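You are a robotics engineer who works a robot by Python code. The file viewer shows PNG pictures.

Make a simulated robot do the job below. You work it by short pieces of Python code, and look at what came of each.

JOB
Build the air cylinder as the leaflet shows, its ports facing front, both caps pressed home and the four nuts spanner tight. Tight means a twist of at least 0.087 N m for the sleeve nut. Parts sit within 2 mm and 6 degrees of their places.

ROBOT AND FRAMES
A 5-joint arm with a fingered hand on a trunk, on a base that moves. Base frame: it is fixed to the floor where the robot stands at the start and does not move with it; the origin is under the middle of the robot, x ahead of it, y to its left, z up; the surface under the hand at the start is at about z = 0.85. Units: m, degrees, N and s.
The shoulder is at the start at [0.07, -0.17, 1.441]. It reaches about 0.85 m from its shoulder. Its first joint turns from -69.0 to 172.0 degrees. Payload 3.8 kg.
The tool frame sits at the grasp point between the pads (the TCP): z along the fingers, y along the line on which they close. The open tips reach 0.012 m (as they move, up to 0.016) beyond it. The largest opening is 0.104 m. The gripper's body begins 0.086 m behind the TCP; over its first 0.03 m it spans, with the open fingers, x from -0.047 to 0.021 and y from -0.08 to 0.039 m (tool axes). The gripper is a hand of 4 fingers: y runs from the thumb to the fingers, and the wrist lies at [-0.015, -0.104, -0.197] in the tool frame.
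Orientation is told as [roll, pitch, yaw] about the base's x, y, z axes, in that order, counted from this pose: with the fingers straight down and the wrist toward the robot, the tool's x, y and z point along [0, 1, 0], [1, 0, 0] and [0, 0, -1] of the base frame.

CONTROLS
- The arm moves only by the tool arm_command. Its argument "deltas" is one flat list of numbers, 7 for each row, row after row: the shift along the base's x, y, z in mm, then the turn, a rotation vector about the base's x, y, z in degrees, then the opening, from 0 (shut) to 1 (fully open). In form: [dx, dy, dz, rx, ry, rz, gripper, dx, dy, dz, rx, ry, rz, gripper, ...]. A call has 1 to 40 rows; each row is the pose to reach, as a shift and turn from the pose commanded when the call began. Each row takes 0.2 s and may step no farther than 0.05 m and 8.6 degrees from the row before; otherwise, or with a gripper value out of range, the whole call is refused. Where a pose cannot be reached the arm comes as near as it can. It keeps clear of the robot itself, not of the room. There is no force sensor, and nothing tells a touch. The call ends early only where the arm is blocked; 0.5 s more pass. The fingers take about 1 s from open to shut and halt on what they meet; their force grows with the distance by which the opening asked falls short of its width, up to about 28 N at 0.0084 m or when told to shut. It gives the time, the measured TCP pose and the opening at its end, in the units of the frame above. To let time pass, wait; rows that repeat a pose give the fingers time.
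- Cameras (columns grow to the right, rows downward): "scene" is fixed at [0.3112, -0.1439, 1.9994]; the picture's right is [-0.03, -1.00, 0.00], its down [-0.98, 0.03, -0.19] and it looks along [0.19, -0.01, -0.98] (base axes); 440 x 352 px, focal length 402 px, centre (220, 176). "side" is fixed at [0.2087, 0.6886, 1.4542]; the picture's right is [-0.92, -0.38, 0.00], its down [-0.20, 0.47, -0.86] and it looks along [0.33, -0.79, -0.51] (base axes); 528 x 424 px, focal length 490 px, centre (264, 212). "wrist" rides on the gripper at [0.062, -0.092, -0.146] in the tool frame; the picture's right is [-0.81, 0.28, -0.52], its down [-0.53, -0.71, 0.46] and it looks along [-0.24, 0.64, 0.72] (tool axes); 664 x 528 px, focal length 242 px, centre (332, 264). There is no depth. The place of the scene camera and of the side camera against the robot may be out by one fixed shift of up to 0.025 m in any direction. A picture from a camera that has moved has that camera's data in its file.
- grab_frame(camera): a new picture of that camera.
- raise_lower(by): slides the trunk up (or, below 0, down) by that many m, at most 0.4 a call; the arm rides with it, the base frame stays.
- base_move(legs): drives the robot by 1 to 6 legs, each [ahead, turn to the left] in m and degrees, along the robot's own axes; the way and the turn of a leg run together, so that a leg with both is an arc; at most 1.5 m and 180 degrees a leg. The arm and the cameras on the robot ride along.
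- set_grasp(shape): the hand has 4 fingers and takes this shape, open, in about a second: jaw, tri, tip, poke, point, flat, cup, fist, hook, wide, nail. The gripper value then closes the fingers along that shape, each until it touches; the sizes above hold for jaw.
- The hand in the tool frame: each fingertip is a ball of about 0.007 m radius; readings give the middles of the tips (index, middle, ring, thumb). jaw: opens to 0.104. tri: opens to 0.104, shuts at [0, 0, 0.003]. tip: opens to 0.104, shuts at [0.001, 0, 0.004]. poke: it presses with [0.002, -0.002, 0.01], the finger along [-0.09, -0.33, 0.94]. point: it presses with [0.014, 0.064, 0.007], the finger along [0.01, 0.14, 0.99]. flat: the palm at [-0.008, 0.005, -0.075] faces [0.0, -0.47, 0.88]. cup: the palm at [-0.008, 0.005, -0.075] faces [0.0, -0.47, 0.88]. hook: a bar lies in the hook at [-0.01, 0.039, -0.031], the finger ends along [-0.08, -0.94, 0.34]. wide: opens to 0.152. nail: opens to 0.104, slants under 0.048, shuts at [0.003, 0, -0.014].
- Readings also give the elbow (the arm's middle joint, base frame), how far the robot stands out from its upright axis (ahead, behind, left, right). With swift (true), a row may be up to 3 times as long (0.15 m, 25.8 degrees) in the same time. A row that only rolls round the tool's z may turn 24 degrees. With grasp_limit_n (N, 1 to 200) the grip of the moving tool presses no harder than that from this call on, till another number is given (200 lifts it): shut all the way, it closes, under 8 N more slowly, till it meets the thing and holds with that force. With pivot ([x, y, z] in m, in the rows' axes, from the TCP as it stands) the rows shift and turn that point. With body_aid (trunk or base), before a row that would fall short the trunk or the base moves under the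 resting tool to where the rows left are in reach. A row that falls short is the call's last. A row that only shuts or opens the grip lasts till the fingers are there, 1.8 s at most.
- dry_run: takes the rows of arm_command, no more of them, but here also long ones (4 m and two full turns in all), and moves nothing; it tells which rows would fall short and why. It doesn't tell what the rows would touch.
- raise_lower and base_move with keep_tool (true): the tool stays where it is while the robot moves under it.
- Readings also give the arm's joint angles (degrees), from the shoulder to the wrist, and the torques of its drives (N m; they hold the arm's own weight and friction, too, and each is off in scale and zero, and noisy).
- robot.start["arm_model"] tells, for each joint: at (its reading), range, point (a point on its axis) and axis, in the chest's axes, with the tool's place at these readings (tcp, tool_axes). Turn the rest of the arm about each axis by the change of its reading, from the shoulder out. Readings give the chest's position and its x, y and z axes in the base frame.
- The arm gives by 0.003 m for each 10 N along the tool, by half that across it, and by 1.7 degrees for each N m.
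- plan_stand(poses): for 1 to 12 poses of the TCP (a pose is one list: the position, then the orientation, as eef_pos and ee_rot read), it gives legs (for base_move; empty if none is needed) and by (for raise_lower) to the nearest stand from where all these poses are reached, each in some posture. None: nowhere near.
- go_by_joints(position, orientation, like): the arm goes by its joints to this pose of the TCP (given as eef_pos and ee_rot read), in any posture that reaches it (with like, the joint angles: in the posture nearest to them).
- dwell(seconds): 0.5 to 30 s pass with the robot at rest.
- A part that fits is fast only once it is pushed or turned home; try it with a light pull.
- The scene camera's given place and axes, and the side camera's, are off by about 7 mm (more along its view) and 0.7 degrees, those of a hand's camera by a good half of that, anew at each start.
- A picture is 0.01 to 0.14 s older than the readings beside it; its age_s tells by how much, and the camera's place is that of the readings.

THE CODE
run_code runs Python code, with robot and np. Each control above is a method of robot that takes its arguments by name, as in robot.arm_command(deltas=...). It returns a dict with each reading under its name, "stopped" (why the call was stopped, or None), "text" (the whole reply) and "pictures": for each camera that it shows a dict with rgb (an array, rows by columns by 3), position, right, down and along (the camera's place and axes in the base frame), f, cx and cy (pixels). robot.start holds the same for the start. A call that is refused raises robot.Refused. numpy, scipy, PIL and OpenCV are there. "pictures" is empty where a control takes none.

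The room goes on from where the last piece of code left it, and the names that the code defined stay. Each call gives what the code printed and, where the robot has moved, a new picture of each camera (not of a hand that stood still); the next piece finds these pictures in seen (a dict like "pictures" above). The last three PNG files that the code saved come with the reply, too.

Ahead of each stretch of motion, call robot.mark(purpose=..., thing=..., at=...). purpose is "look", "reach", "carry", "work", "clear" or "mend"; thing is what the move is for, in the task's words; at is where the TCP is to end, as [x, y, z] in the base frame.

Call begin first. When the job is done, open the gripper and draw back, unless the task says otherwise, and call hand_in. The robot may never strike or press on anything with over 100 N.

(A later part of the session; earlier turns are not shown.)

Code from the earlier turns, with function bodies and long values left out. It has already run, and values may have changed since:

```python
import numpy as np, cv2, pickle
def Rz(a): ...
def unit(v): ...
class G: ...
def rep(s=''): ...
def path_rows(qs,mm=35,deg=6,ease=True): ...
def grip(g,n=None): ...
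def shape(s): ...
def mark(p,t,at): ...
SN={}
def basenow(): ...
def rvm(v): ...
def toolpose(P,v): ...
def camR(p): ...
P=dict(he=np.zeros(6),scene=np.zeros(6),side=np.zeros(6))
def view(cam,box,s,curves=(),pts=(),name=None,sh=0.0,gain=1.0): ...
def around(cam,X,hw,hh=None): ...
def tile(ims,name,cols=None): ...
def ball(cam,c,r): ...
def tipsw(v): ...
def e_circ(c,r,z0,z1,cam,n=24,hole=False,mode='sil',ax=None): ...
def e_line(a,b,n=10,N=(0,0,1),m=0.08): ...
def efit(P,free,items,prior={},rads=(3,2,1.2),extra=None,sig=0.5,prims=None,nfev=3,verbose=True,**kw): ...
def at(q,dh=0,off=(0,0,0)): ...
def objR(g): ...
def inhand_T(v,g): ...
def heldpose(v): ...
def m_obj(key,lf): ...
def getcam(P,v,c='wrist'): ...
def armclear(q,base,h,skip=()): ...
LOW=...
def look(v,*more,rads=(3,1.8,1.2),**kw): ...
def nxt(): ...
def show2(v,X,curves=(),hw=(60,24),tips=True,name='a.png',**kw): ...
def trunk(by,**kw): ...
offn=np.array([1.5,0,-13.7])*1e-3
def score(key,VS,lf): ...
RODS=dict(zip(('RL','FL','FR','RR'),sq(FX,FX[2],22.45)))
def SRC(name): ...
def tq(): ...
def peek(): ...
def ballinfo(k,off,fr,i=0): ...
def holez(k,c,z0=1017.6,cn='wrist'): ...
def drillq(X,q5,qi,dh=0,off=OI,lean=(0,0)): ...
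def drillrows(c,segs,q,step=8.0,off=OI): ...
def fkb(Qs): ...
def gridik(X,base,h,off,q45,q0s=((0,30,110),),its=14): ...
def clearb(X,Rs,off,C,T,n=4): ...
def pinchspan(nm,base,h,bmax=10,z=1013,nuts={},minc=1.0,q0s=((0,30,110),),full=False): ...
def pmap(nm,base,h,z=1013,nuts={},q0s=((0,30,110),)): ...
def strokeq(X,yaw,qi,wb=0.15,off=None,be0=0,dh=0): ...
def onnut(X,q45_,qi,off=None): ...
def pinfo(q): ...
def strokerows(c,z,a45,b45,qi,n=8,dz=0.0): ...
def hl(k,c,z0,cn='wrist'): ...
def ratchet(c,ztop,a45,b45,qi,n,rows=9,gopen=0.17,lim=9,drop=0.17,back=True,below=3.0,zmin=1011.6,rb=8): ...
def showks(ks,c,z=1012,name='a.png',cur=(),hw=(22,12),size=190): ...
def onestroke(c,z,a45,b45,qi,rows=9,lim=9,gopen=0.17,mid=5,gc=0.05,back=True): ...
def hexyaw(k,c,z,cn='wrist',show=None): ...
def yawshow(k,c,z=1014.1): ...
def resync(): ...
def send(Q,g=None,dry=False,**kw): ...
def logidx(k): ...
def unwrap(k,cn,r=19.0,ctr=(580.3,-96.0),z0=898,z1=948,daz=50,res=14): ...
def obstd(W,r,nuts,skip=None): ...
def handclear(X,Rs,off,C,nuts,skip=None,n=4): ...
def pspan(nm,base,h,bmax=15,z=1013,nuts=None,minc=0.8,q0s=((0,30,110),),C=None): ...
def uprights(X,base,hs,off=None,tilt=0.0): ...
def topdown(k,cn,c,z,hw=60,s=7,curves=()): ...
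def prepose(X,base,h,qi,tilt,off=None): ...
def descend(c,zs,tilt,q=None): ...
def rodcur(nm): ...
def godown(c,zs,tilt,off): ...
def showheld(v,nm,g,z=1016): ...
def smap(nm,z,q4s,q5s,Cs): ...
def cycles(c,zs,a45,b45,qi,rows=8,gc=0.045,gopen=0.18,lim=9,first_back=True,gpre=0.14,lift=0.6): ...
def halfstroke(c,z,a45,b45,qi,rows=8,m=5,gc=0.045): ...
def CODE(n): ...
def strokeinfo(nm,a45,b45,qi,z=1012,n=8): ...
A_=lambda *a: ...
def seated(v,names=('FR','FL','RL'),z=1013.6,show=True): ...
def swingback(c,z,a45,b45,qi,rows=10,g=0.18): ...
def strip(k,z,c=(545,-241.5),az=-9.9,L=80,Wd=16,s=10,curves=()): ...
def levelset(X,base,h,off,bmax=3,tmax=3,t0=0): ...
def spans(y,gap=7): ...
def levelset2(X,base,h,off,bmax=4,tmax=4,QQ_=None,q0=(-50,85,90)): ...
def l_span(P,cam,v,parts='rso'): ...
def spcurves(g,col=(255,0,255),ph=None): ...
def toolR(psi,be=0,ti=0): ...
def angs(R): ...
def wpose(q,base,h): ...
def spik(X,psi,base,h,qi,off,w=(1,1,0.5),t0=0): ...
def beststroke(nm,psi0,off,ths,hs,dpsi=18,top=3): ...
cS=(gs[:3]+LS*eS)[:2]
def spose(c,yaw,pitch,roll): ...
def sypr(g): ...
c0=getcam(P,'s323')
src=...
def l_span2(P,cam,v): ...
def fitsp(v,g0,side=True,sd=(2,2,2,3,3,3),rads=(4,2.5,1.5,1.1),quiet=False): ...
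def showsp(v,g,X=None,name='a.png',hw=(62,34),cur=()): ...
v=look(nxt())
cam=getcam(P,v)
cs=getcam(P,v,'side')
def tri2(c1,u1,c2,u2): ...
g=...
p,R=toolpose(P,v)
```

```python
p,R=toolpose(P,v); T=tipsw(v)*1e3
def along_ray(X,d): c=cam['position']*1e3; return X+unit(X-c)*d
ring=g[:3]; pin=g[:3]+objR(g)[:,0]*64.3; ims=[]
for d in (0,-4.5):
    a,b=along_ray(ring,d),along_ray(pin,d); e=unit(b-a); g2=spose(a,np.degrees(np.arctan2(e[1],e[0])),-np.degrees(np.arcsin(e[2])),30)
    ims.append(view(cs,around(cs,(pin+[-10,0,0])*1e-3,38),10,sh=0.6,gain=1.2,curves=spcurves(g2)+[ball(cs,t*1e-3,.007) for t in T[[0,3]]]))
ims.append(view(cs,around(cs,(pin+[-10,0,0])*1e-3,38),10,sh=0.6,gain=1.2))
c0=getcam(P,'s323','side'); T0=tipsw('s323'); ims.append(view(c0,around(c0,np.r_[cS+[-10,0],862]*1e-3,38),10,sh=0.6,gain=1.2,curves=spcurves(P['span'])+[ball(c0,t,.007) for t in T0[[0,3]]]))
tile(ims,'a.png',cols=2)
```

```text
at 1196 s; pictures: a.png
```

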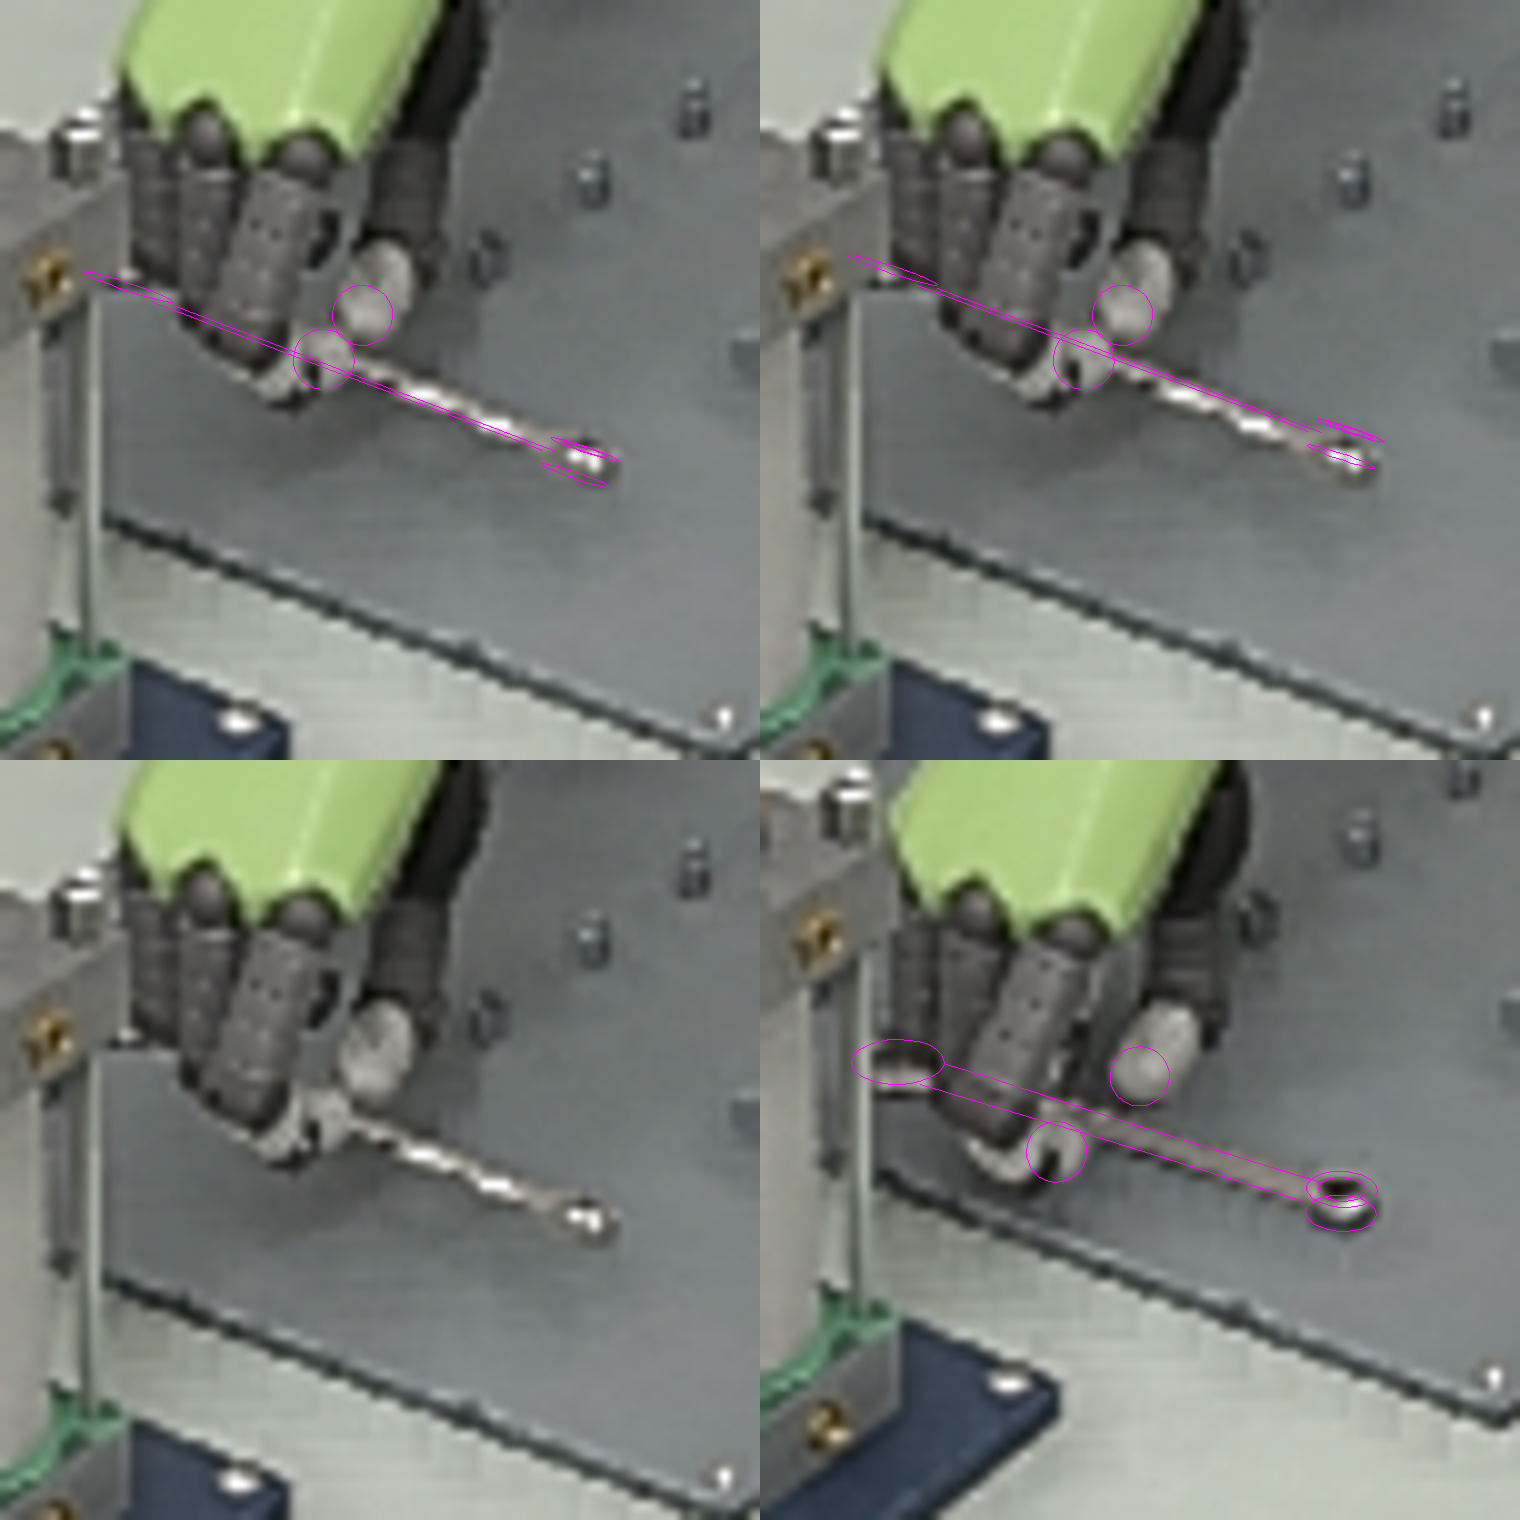

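```python
L_=[(k,(o['tips']*1e3).round().astype(int).tolist()) for k,o in SN.items() if o['tips'][1,2]>-0.005 and o['tips'][0,1]<0.02]
for k,t in L_: print(k,t)
tile([topdown(k,'wrist',(470,-345),z,hw=60,s=6) for k,z in (('s299',867),('s300',867),('s319',867),('s323',867))],'a.png',cols=2)
print([k for k in LOW]); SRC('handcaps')
```

```text
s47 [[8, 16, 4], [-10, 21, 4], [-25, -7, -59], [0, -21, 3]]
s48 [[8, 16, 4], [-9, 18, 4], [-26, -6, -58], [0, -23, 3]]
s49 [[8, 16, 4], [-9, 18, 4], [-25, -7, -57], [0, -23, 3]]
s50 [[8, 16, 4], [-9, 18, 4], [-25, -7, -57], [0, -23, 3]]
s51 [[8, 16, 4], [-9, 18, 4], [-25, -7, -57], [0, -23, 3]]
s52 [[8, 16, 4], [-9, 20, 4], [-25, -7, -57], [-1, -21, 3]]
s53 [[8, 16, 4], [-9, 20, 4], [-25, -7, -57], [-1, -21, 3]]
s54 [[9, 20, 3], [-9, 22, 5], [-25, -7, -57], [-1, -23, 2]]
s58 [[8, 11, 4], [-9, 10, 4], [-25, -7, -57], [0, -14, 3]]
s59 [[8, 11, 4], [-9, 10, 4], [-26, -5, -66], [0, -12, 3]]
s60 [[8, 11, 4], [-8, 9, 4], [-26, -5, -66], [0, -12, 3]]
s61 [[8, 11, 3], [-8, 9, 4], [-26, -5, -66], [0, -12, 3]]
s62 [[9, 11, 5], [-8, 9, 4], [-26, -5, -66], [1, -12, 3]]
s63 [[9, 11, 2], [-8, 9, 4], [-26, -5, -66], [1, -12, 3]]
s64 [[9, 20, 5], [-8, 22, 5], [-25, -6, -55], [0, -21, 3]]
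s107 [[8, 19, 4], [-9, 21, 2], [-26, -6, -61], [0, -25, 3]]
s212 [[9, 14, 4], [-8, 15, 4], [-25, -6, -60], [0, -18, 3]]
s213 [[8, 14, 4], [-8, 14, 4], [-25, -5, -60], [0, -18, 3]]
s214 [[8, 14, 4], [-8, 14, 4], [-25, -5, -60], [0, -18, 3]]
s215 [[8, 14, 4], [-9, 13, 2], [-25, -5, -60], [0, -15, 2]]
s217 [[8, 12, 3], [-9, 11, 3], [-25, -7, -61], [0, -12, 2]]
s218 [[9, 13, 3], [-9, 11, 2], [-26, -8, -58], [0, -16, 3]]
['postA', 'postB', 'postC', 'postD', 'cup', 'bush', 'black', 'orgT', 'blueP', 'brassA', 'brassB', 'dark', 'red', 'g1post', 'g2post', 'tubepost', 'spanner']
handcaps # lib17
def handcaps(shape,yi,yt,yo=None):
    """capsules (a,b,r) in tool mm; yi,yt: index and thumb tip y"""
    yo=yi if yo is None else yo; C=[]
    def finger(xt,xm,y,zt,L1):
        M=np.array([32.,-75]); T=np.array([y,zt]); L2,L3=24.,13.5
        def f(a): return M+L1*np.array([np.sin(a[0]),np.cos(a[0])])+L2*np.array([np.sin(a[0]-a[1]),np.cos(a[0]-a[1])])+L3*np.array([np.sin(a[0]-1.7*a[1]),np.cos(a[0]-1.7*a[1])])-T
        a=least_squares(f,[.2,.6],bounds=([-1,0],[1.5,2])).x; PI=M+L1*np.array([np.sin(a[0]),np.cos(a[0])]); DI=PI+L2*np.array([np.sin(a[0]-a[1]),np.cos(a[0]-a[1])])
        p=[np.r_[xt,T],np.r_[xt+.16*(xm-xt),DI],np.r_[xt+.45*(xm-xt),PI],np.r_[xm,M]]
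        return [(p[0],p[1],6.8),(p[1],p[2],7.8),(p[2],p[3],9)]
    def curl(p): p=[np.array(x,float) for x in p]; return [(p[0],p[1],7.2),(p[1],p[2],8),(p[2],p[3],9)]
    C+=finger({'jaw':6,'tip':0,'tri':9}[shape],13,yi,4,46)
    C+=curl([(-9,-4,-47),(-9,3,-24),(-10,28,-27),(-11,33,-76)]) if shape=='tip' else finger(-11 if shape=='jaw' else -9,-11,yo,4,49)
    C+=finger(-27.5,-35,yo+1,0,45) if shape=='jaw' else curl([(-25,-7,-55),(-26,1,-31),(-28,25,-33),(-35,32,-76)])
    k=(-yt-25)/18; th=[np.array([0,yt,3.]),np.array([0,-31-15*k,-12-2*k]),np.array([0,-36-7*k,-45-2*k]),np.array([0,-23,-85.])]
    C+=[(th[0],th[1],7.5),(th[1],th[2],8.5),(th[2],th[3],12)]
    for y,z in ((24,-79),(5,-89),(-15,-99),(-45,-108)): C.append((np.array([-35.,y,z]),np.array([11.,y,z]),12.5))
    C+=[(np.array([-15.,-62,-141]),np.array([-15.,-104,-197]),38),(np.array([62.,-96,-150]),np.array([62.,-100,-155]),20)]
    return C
at 1196 s; pictures: a.png
```

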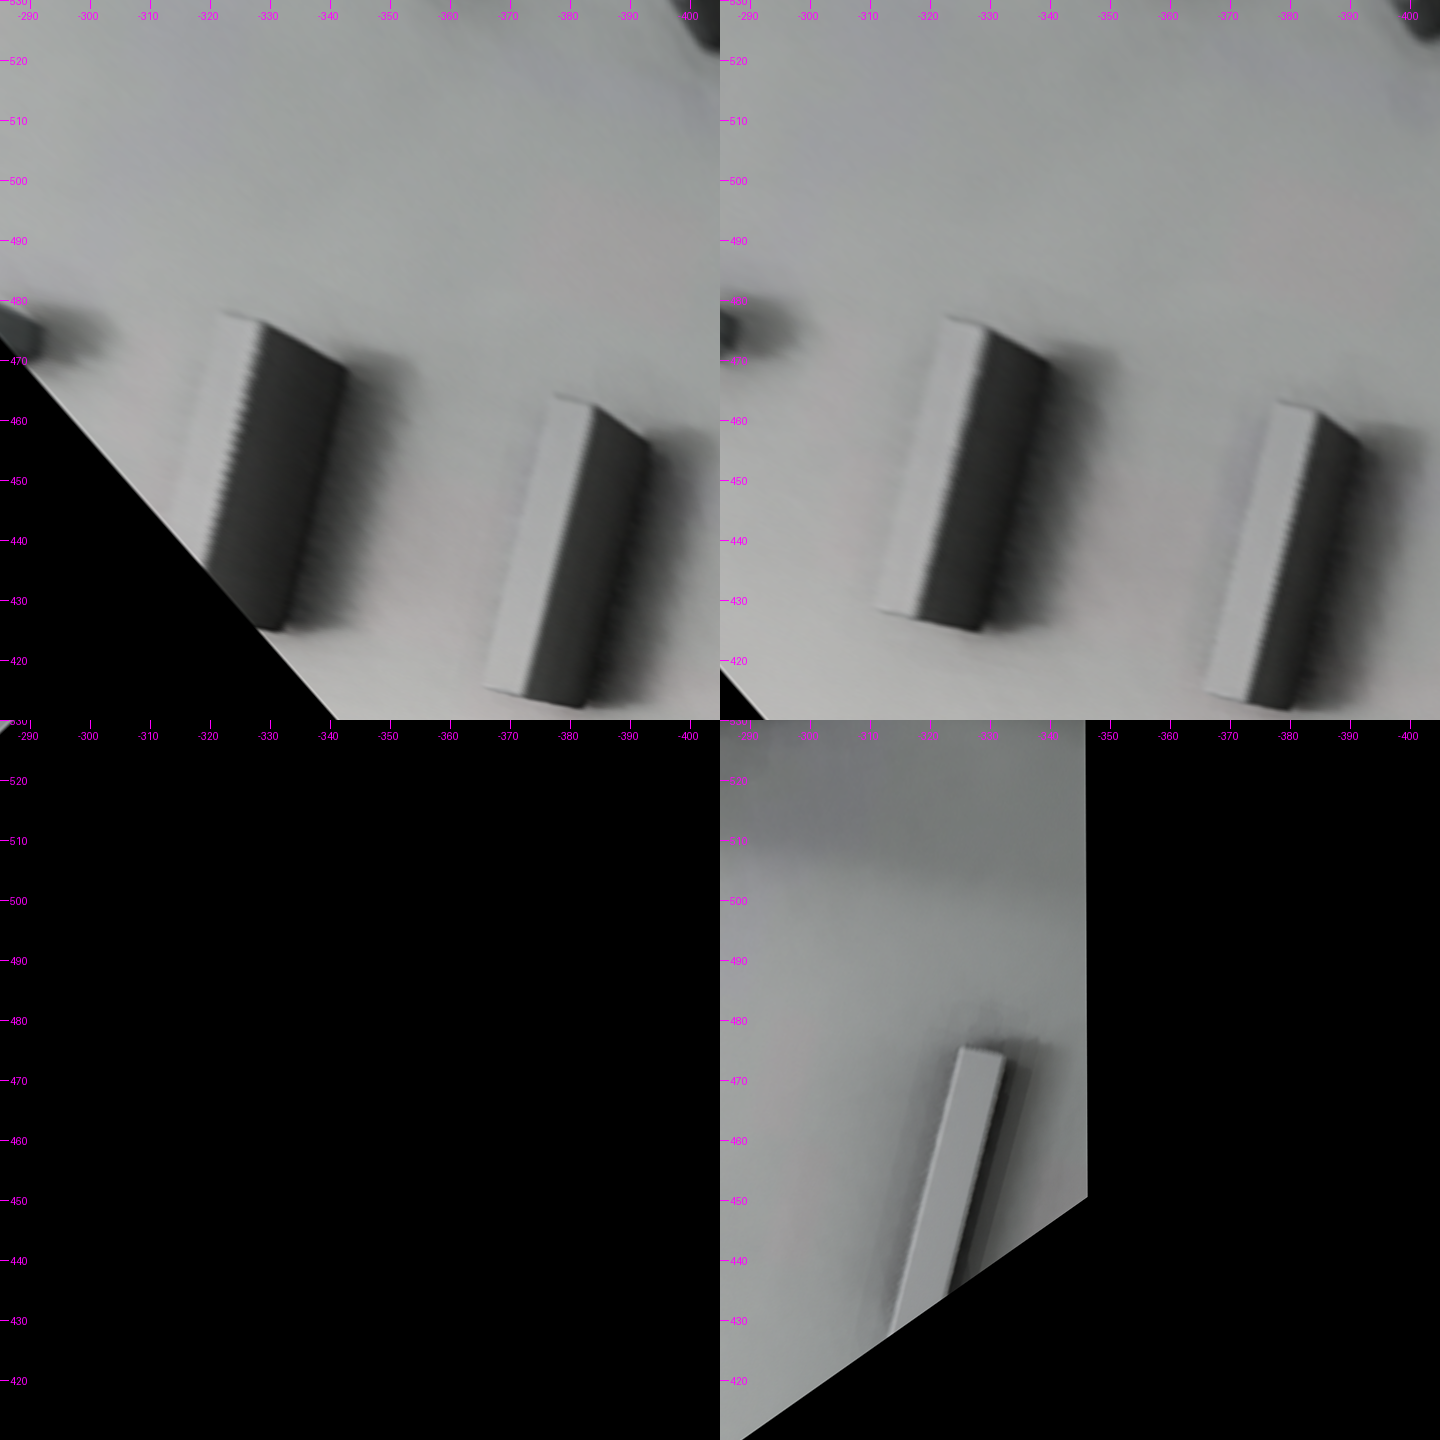

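```python
def l_bars(P,cam,v):
    L,w,H,sp=P['d_bar']; c=cam['position']*1e3; o=[]
    for s in (1,-1):
        V=np.array([[L/2,w/2,0],[-L/2,w/2,0],[-L/2,-w/2,0],[L/2,-w/2,0],[L/2,w/2,0]])+[0,s*sp/2,0]; ctr=np.array([0,s*sp/2,0])
        for i in range(4):
            N=unit((V[i]+V[i+1])/2-ctr); n=10 if i%2==0 else 3; o.append((e_line(V[i],V[i+1],n,N,0.15),None))
            if (c-V[i])@N>0: o.append((e_line(V[i]-[0,0,H],V[i+1]-[0,0,H],n,N,0.15),None))
    return o
P['bars']=np.array([444.5,-350,869,-14.1,0,0]); P['d_bar']=np.array([50,7,10.3,56.5]); VB=['s299','s300','s298','s322','s323','s325','s316','s320']
sd=efit(P,['bars','d_bar'],[(k,'wrist',m_obj('bars',l_bars)) for k in VB],prior={'bars':(P['bars'].copy(),[3,3,3,1,0.1,0.1]),'d_bar':(P['d_bar'].copy(),[2,1,3,2])},rads=(5,3,1.8,1.2))
print(P['bars'].round(2),P['d_bar'].round(2),sd['bars'].round(2))
cB=P['bars'][:2]; zB=P['bars'][2]; b=basenow(); OT=np.array([0,0,3.5])
for h in (1.36,1.38,1.40,1.42,1.44,1.46,1.4845):
    row=[]
    for s0 in ([-45,55,105,-60,100.],[-50,60,85,-5,70.]):
        q,a,e=spik(np.r_[cB,zB+1.6],-14,b,h,np.array(s0),OT,w=(0.05,1,1))
        if e<0.3: row.append((q.round().astype(int).tolist(),a.round(1).tolist(),armclear(q,b,h)))
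    print(h,row)
```

```text
n 364 med|r| 0.30
[ 444.22 -349.76  869.73  -13.89   -0.17    0.05] [48.98  7.01 11.16 56.02] [0.04 0.04 0.05 0.06 0.07 0.09]
1.36 [([-64, 60, 117, -86, 148], [-56.5, 12.0, -1.2], (92, 'wrist', 'table')), ([-64, 64, 57, 68, 39], [77.7, 14.1, 7.1], (86, 'wrist', 'table'))]
1.38 [([-64, 59, 114, -78, 145], [-53.9, 7.9, -1.3], (99, 'wrist', 'table')), ([-64, 59, 114, -78, 145], [-53.9, 7.9, -1.3], (99, 'wrist', 'table'))]
1.4 [([-64, 58, 110, -69, 142], [-50.4, 3.5, -1.3], (104, 'wrist', 'table')), ([-64, 58, 110, -69, 142], [-50.4, 3.5, -1.3], (104, 'wrist', 'table'))]
1.42 [([-64, 57, 105, -59, 138], [-45.6, -1.2, -1.1], (110, 'wrist', 'table')), ([-64, 57, 105, -59, 138], [-45.6, -1.2, -1.1], (110, 'wrist', 'table'))]
1.44 [([-59, 52, 101, -58, 132], [-46.8, -1.6, -1.2], (110, 'wrist', 'table')), ([-59, 52, 101, -58, 132], [-46.8, -1.6, -1.2], (110, 'wrist', 'table'))]
1.46 [([-54, 48, 96, -57, 128], [-48.4, -2.0, -1.2], (110, 'wrist', 'table')), ([-54, 48, 96, -57, 128], [-48.4, -2.0, -1.2], (110, 'wrist', 'table'))]
1.4845 [([-49, 43, 90, -55, 124], [-50.8, -2.5, -1.3], (111, 'wrist', 'table')), ([-49, 43, 90, -55, 124], [-50.8, -2.5, -1.3], (111, 'wrist', 'table'))]
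at 1196 s; pictures: none, as the robot has not moved
```

```python
for th in (43.5,38,33):
  b_=np.array([b[0],b[1],th])
  for ps in (-14,-24,-34):
    best=[]
    for h in (1.40,1.42,1.44,1.46,1.4845):
        for s0 in ([-55,50,100,-55,120.],[-55,55,80,-10,80.]):
            q,a,e=spik(np.r_[cB,zB+1.6],ps,b_,h,np.array(s0),OT,w=(1,1,1))
            if e<0.3: best.append((round(np.hypot(a[1],a[2]),1),h,q.round().astype(int).tolist(),a.round(1).tolist()))
    print(th,ps,sorted(best)[:2])
```

```text
43.5 -14 [(np.float64(10.6), 1.4845, [-55, 49, 86, -27, 99], [-14.1, -10.4, -2.1]), (np.float64(10.6), 1.4845, [-55, 49, 86, -27, 99], [-14.1, -10.4, -2.1])]
43.5 -24 [(np.float64(9.2), 1.4845, [-54, 48, 88, -35, 106], [-24.2, -8.7, -2.7]), (np.float64(9.2), 1.4845, [-54, 48, 88, -35, 106], [-24.2, -8.7, -2.7])]
43.5 -34 [(np.float64(6.5), 1.44, [-62, 56, 100, -49, 124], [-34.3, -5.4, -3.7]), (np.float64(6.5), 1.44, [-62, 56, 100, -49, 124], [-34.3, -5.4, -3.7])]
38 -14 [(np.float64(8.2), 1.4845, [-50, 48, 87, -28, 92], [-14.0, -8.1, -0.9]), (np.float64(8.2), 1.4845, [-50, 48, 87, -28, 92], [-14.0, -8.1, -0.9])]
38 -24 [(np.float64(7.4), 1.4845, [-49, 47, 89, -36, 99], [-24.1, -7.3, -1.4]), (np.float64(7.4), 1.4845, [-49, 47, 89, -36, 99], [-24.1, -7.3, -1.4])]
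38 -34 [(np.float64(4.8), 1.42, [-60, 60, 105, -53, 122], [-34.2, -4.1, -2.6]), (np.float64(5.1), 1.4, [-64, 65, 109, -58, 128], [-34.3, -2.3, -4.5])]
33 -14 [(np.float64(5.9), 1.4845, [-45, 46, 88, -29, 85], [-14.0, -5.9, -0.0]), (np.float64(5.9), 1.4845, [-45, 46, 88, -29, 85], [-14.0, -5.9, -0.0])]
33 -24 [(np.float64(5.7), 1.44, [-52, 54, 100, -44, 102], [-24.1, -5.4, -1.5]), (np.float64(5.7), 1.44, [-52, 54, 100, -44, 102], [-24.1, -5.4, -1.5])]
33 -34 [(np.float64(3.0), 1.4, [-58, 62, 110, -56, 120], [-34.1, -2.6, -1.5]), (np.float64(3.5), 1.42, [-53, 56, 105, -54, 113], [-34.1, -3.2, -1.4])]
at 1196 s; pictures: none, as the robot has not moved
```

```python
cam=getcam(P,'s325'); a_,b_=along_ray(ring,-1.7),along_ray(pin,-1.7); e=unit(b_-a_); gH=spose(a_,np.degrees(np.arctan2(e[1],e[0])),-np.degrees(np.arcsin(e[2])),31)
G.ho,G.hR=inhand_T('s325',gH); OPN=(G.ho+G.hR[:,0]*0.0643)*1e3; print(G.ho*1e3,OPN)
def spcaps():
    o=G.ho*1e3; e=G.hR[:,0]; return [(o,o+e*2,9),(o+e*10,o+e*60,6),(o+e*60,o+e*110,6.5),(o+e*119,o+e*123,12)]
hW=1.44; G.dp=np.array([-0.3,-0.5,2.0])*1e-3; G.dR=np.eye(3)
qL0,a,e=spik(np.r_[cB,zB+3],-42,b,hW,np.array([-60,54,101,-54,128.]),OPN,w=(1,1,1)); print(qL0,a)
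qL1,a,e=spik(np.r_[cB,zB+22],-40,b,hW,qL0,OPN,w=(0.3,1,1)); print(qL1,a,e)
print(G.h,G.q,at(G.q)*1e3)
dh=hW-G.hc
# interpolate by yaw with the least tilt
Wq=[]; q=G.q.copy(); X0=at(G.q,dh,OPN*1e-3)*1e3; X1=np.r_[cB,zB+22]
for s in np.linspace(0,1,9)[1:-1]:
    ql=G.q+s*(qL1-G.q); p,R=wpose(ql,b,hW); print(round(s,2),ql.round(),(p+R@OPN).round(),angs(R).round(),armclear(ql,b,hW))
```

```text
[66.6921 -4.3804 -2.5631] [ 2.6154 -2.6578 -7.6318]
[-58.6377  52.2056  98.1458 -52.4141 127.3612] [-42.1717  -3.5838  -2.4479]
[-63.0676  56.7982 102.3355 -54.4109 133.0015] [-41.9821  -2.9563  -2.5133] 0.0036405670090315684
1.3739201204890734 [-62.0967  80.7989  79.2446  31.531   49.6667] [ 549.766  -243.0244  879.6326]
0.12 [-62.  78.  82.  21.  60.] [ 538. -257.  935.] [65. -4.  2.] (143, 'wrist', 'cage')
0.25 [-62.  75.  85.  10.  71.] [ 528. -268.  919.] [50. -8.  2.] (149, 'wrist', 'cage')
0.38 [-62.  72.  88.  -1.  81.] [ 517. -280.  907.] [ 34. -10.   2.] (142, 'wrist', 'table')
0.5 [-63.  69.  91. -11.  91.] [ 505. -293.  897.] [ 19. -12.   1.] (134, 'wrist', 'table')
0.62 [-63.  66.  94. -22. 102.] [ 492. -306.  891.] [  3. -11.  -1.] (127, 'wrist', 'table')
0.75 [-63.  63.  97. -33. 112.] [ 478. -320.  887.] [-12. -10.  -2.] (123, 'wrist', 'table')
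0.88 [-63.  60.  99. -44. 123.] [ 462. -334.  888.] [-27.  -7.  -3.] (122, 'wrist', 'table')
at 1196 s; pictures: none, as the robot has not moved
```

```python
mark('mend','spanner',np.r_[cB,zB+8]*1e-3)
trunk(1.468-G.hc); Qr=path_rows([qL0],mm=25,deg=6); print(len(Qr),min((at(q,0,OPN*1e-3)*1e3)[2] for q in Qr))
send(Qr,0.0); v=look(nxt(),rads=(5,3,1.8,1.2)); rep(); print(G.tips[[0,3]]*1e3,G.w)
g=fitsp(v,heldpose(v),sd=(2,2,2,3,5,3)); showsp(v,g)
```

```text
22 900.4794771167741
n 104 med|r| 0.09
s326 [ 0.29 -0.28 -0.56  0.02  0.09 -0.02] +- [0.08 0.15 0.19 0.06 0.05 0.03]
corr mm [ 0.93 -0.41  4.31] deg [-0.53  0.22  0.58]
 t1203.2 p [ 0.4448 -0.3529  0.8952] rpy [ -3.    3.3 -41.6] w0.0040 h1.4680 base [ 0.0341 -0.0262 43.5   ] | meas-model mm [ 0.6 -0.   4.1] deg [-0.6  0.2  0.6]
[[  4.9   7.2 -14. ]
 [  3.1 -13.3 -15.3]] 0.004
n 143 med|r| 0.31
spanner [ 486.31 -300.56  893.85] ypr [-128.    -5.4   20.5] +- [0.29 0.29 0.64 0.32 1.65 1.65]
  in hand: ring [66.73 -4.18 -1.71] yaw -3.3 pitch -2.6 roll -24.0 at pinch [ 2.5 -0.5 -4.6]
at 1203 s; pictures: scene, wrist, side, a.png
```

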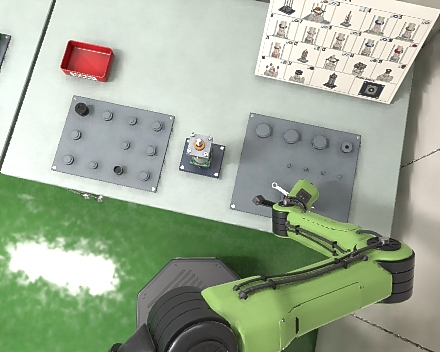

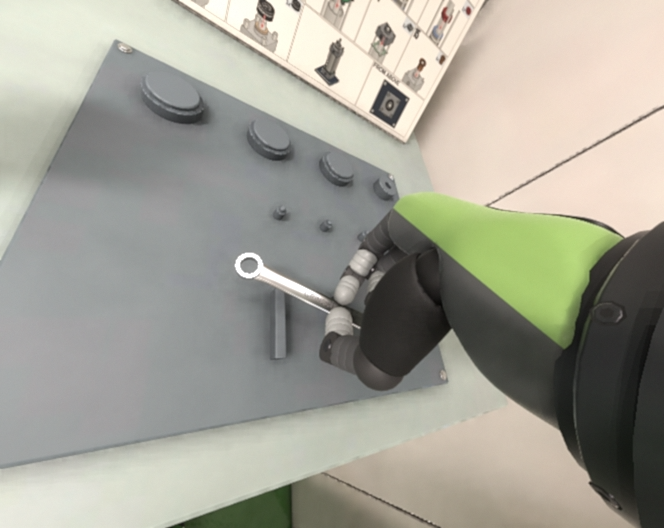

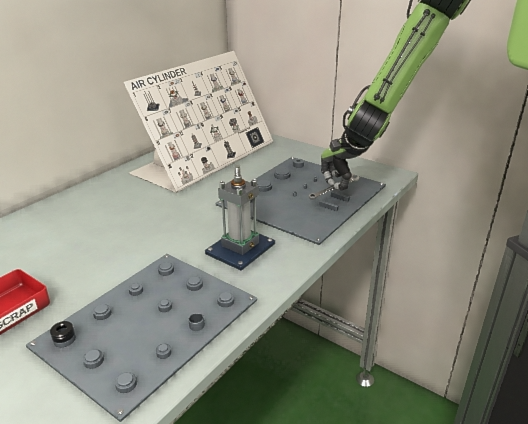

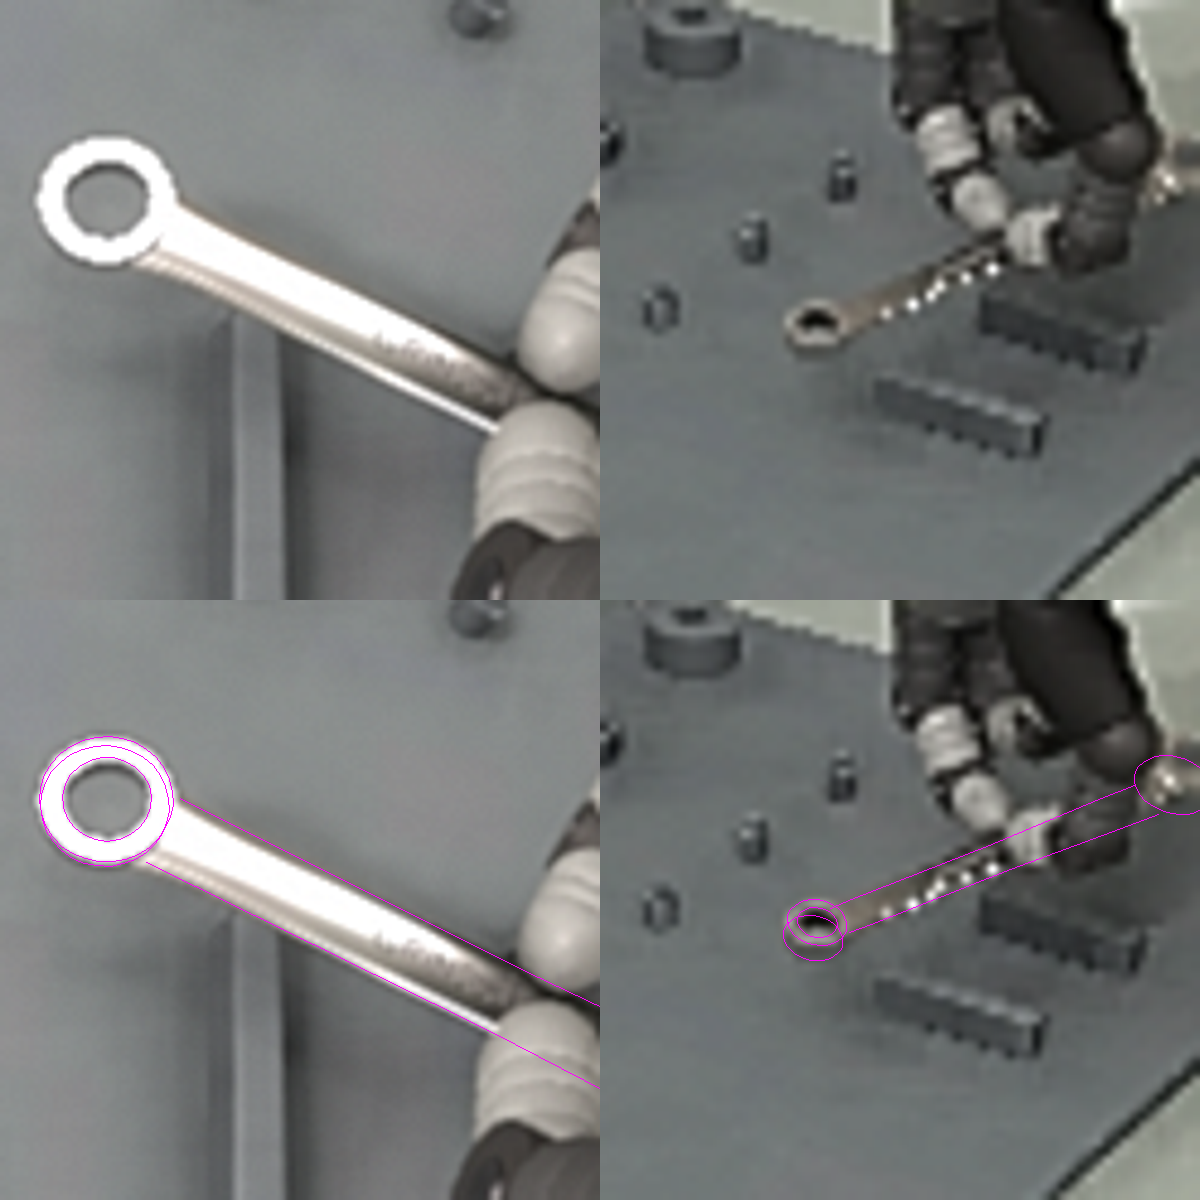

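```python
G.ho,G.hR=inhand_T(v,g); t_0=tq(); trunk(-0.028); v=look(nxt()); print(G.tips[[0,3]]*1e3,G.w,tq()-t_0,at(G.q,0,offn)*1e3)
g=heldpose(v); g0=spose(g[:3]+[0,0,4],-128,-2,12); g=fitsp(v,g0,sd=(2,2,2,3,8,4)); showsp(v,g)
```

```text
TRUNK reading differs 1.4464 1.44
n 96 med|r| 0.07
s327 [ 1.21 -0.18 -0.04  0.02  0.01  0.05] +- [0.07 0.14 0.27 0.06 0.07 0.03]
corr mm [ 1.42 -0.42  4.36] deg [-0.51  0.19  0.62]
[[  4.9   7.2 -14. ]
 [  3.1 -13.3 -15.3]] 0.004 [ 0.56 -0.56  0.21 -0.49 -0.01  0.03 -0.02] [ 447.8154 -352.1023  881.0011]
n 156 med|r| 0.44
spanner [ 485.29 -298.33  871.56] ypr [-125.7   -0.3    7.8] +- [0.28 0.28 0.64 0.35 1.02 1.04]
  in hand: ring [67.02 -7.09 -7.19] yaw -5.8 pitch 2.3 roll -11.4 at pinch [ 2.5 -0.5 -4.6]
at 1204 s; pictures: scene, wrist, side, a.png
```

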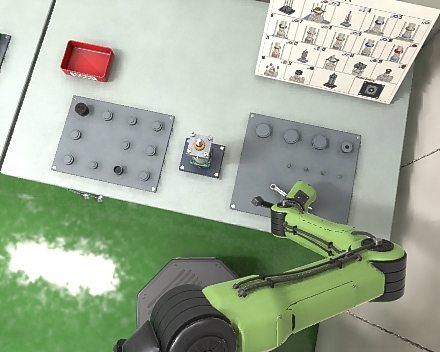

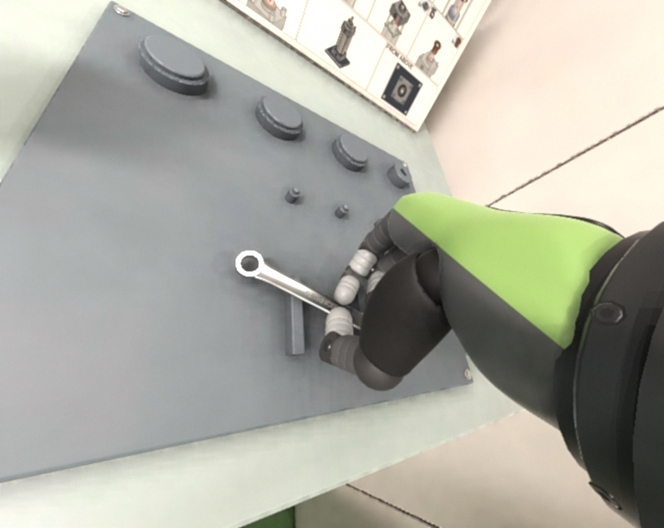

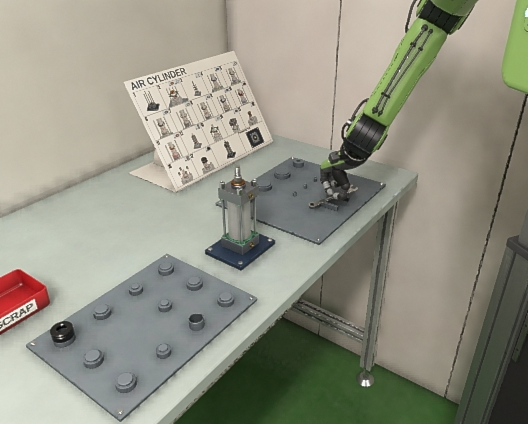

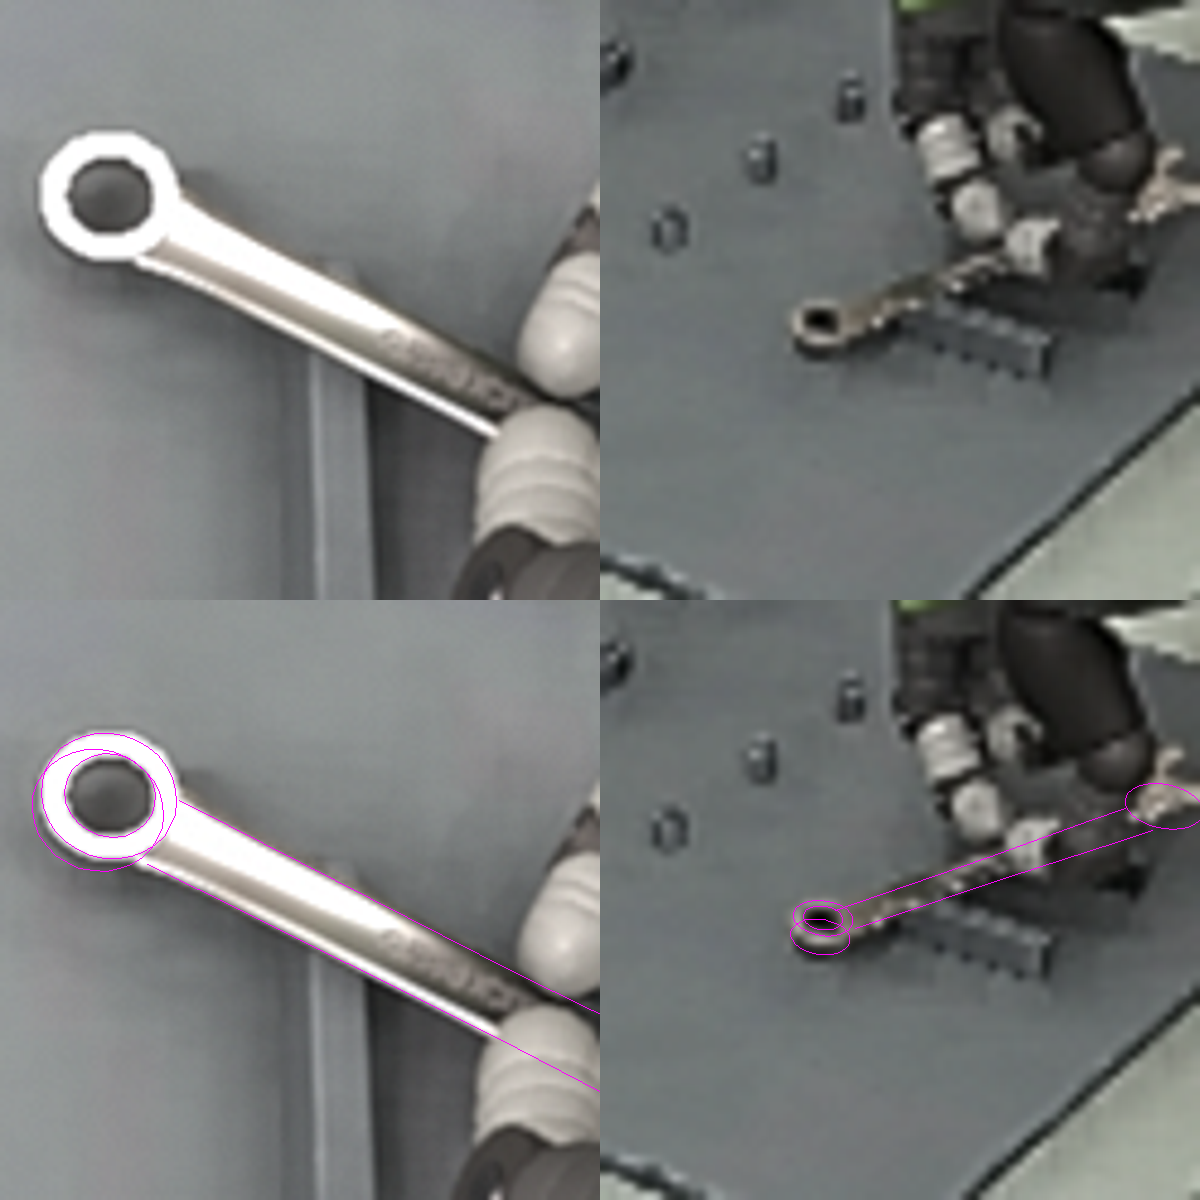

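```python
trunk(-0.0028); grip(0.25,200); v=look(nxt()); rep(); print(G.tips[[0,3]]*1e3,G.w,at(G.q,0,offn)*1e3,G.hr,G.hc,G.h)
g=fitsp(v,spose([485,-299,871.5],-127,0,0),sd=(3,3,0.3,3,0.5,0.5),side=False); showsp(v,g)
```

```text
n 90 med|r| 0.08
s328 [-0.85  0.13  0.78  0.04 -0.01 -0.02] +- [0.07 0.14 0.27 0.06 0.07 0.03]
corr mm [ 1.46 -0.55  4.51] deg [-0.53  0.14  0.57]
 t1206.4 p [ 0.4461 -0.3536  0.8628] rpy [ -3.    3.3 -41.6] w0.0265 h1.4372 base [ 0.0341 -0.0262 43.5   ] | meas-model mm [ 1.8 -0.7  2.5] deg [-0.6  0.2  0.6]
[[  3.6  20.3 -14. ]
 [  2.  -21.  -14.4]] 0.0265 [ 447.8457 -352.3306  878.3581] 1.4423 1.4372 1.4372
n 92 med|r| 0.25
spanner [ 484.86 -298.62  871.51] ypr [-127.3   -0.2   -0. ] +- [0.14 0.13 0.28 0.29 0.45 0.47]
  in hand: ring [66.53 -7.6  -9.72] yaw -4.4 pitch 2.5 roll -3.5 at pinch [ 2.5 -2.7 -6.9]
at 1206 s; pictures: scene, wrist, side, a.png
```

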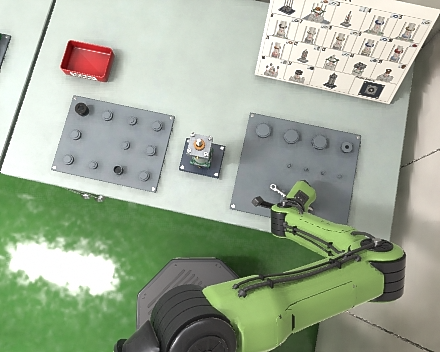

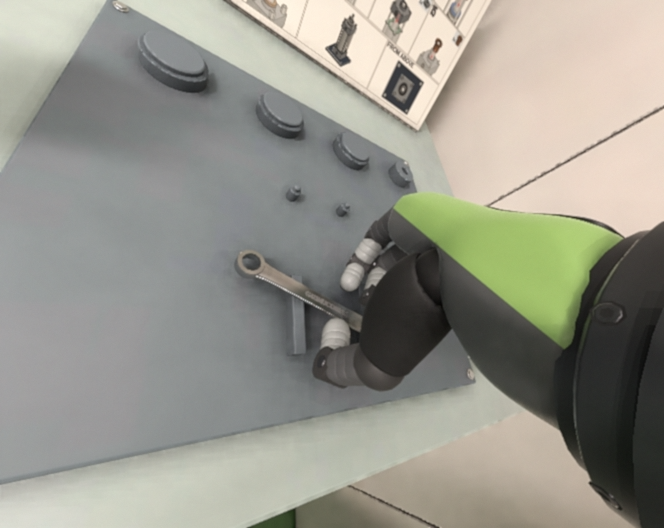

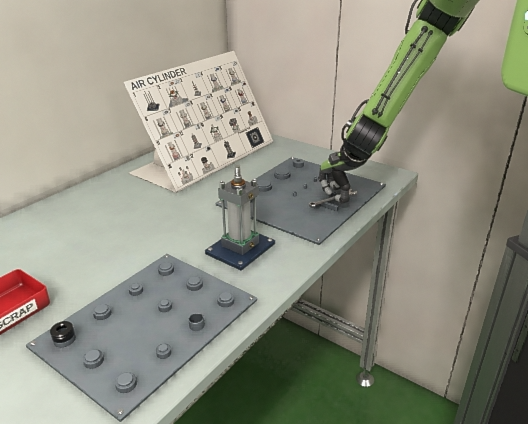

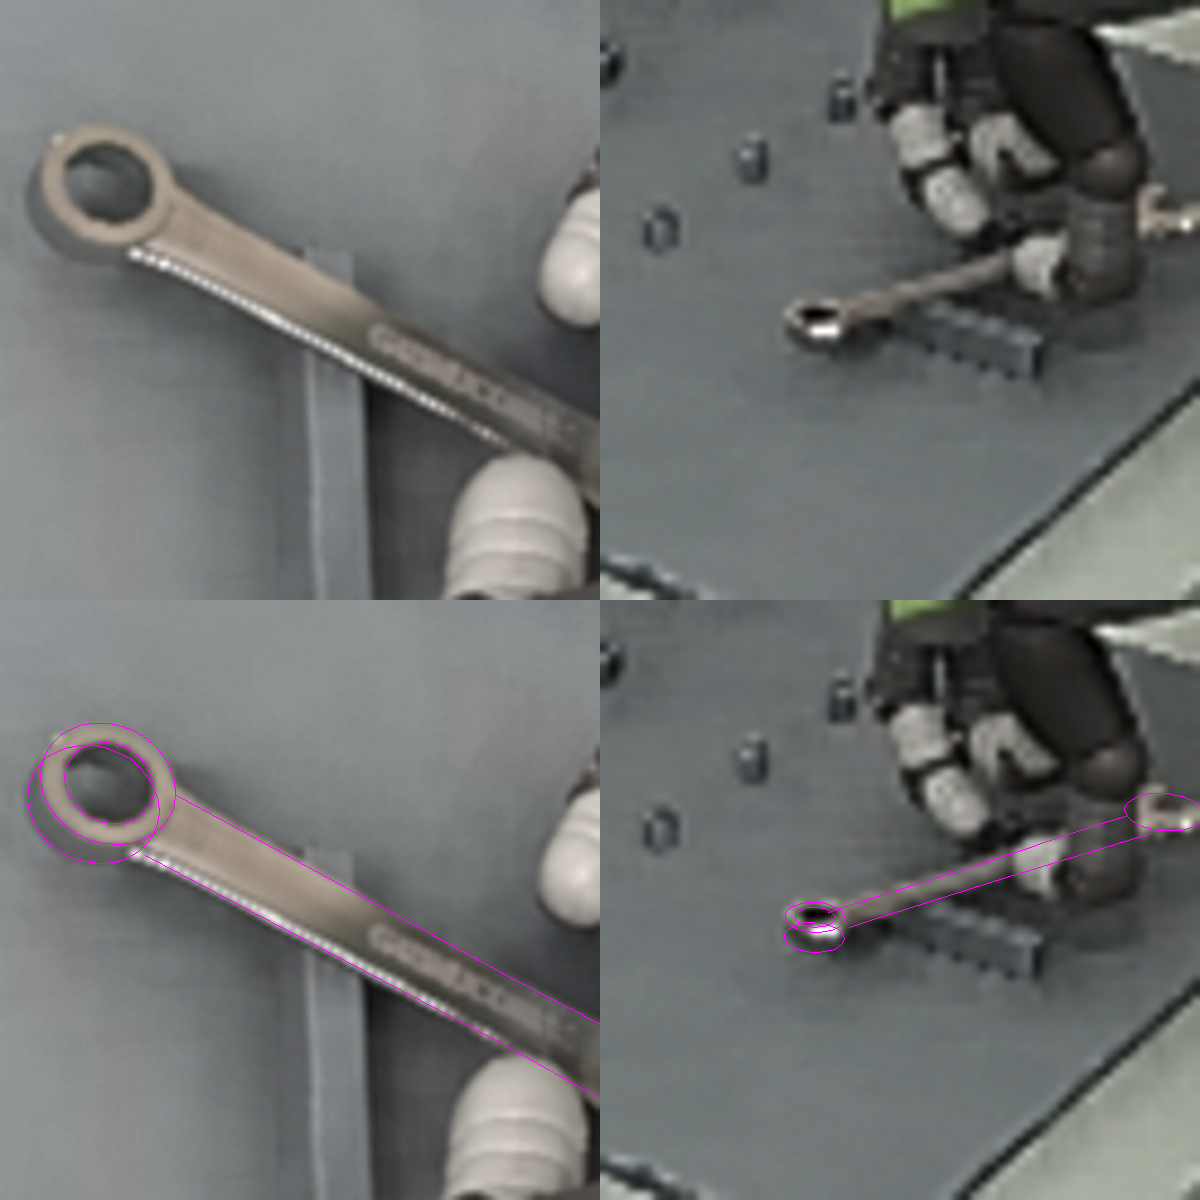

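```python
gS=g.copy(); eS=objR(gS)[:,0]; XG=gS[:3]+66*eS; print(XG)
mark('reach','spanner',XG*1e-3); trunk(0.032); shape('tri')
hG=G.hc-0.022
for ps in (-42,-45,-48): print(ps,spik(XG,ps,basenow(),hG,G.q,OT,w=(1,1,1)))
qG=spik(XG,-45,basenow(),hG,G.q,OT,w=(1,1,1))[0]
send([G.q+(qG-G.q)*s for s in (0.3,0.6,0.85,1,1)],[0.7,0.45,0.3,0.2,0.2]); v=look(nxt()); print(G.tips*1e3,G.w,at(G.q,0,OT*1e-3)*1e3,pinfo(G.q),G.hr,G.hc)
g=fitsp(v,gS,sd=(2,2,0.2,2,0.3,0.3),side=False); show2(v,XG+[10,10,0],spcurves(g),hw=(90,40))
```

```text
[ 444.8971 -351.1402  871.6935]
-42 (array([-58.7188,  52.1626,  98.5273, -52.5698, 128.1107]), array([-42.1717,  -3.4806,  -2.45  ]), np.float64(0.0037894033401303095))
-45 (array([-57.9446,  51.3627,  98.773 , -54.7279, 129.9516]), array([-45.1304,  -2.5715,  -1.8564]), np.float64(0.002886934309624773))
-48 (array([-57.1239,  50.546 ,  98.9795, -56.9026, 131.7496]), array([-48.0864,  -1.6644,  -1.2286]), np.float64(0.001933358591594224))
n 106 med|r| 0.13
s329 [-0.13 -0.47  0.06 -0.05  0.05  0.01] +- [0.09 0.15 0.23 0.06 0.06 0.03]
corr mm [ 0.89 -0.7   4.78] deg [-0.43  0.2   0.43]
[[  9.2  18.    4.3]
 [ -8.   19.1   4.3]
 [-25.1  -7.  -56.6]
 [  0.  -20.6   3.2]] 0.024 [ 444.3657 -351.2753  893.9624] [-45.2725  -2.6842  -1.8284] 1.4736 1.4692
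n 98 med|r| 0.26
spanner [ 484.83 -298.83  871.55] ypr [-127.2   -0.3    0. ] +- [0.09 0.09 0.2  0.17 0.29 0.29]
  in hand: ring [66.35 -7.72 24.19] yaw -8.1 pitch 1.2 roll -3.0 at pinch [ 2.5  1.4 25.5]
at 1210 s; pictures: scene, wrist, side, a.png
```

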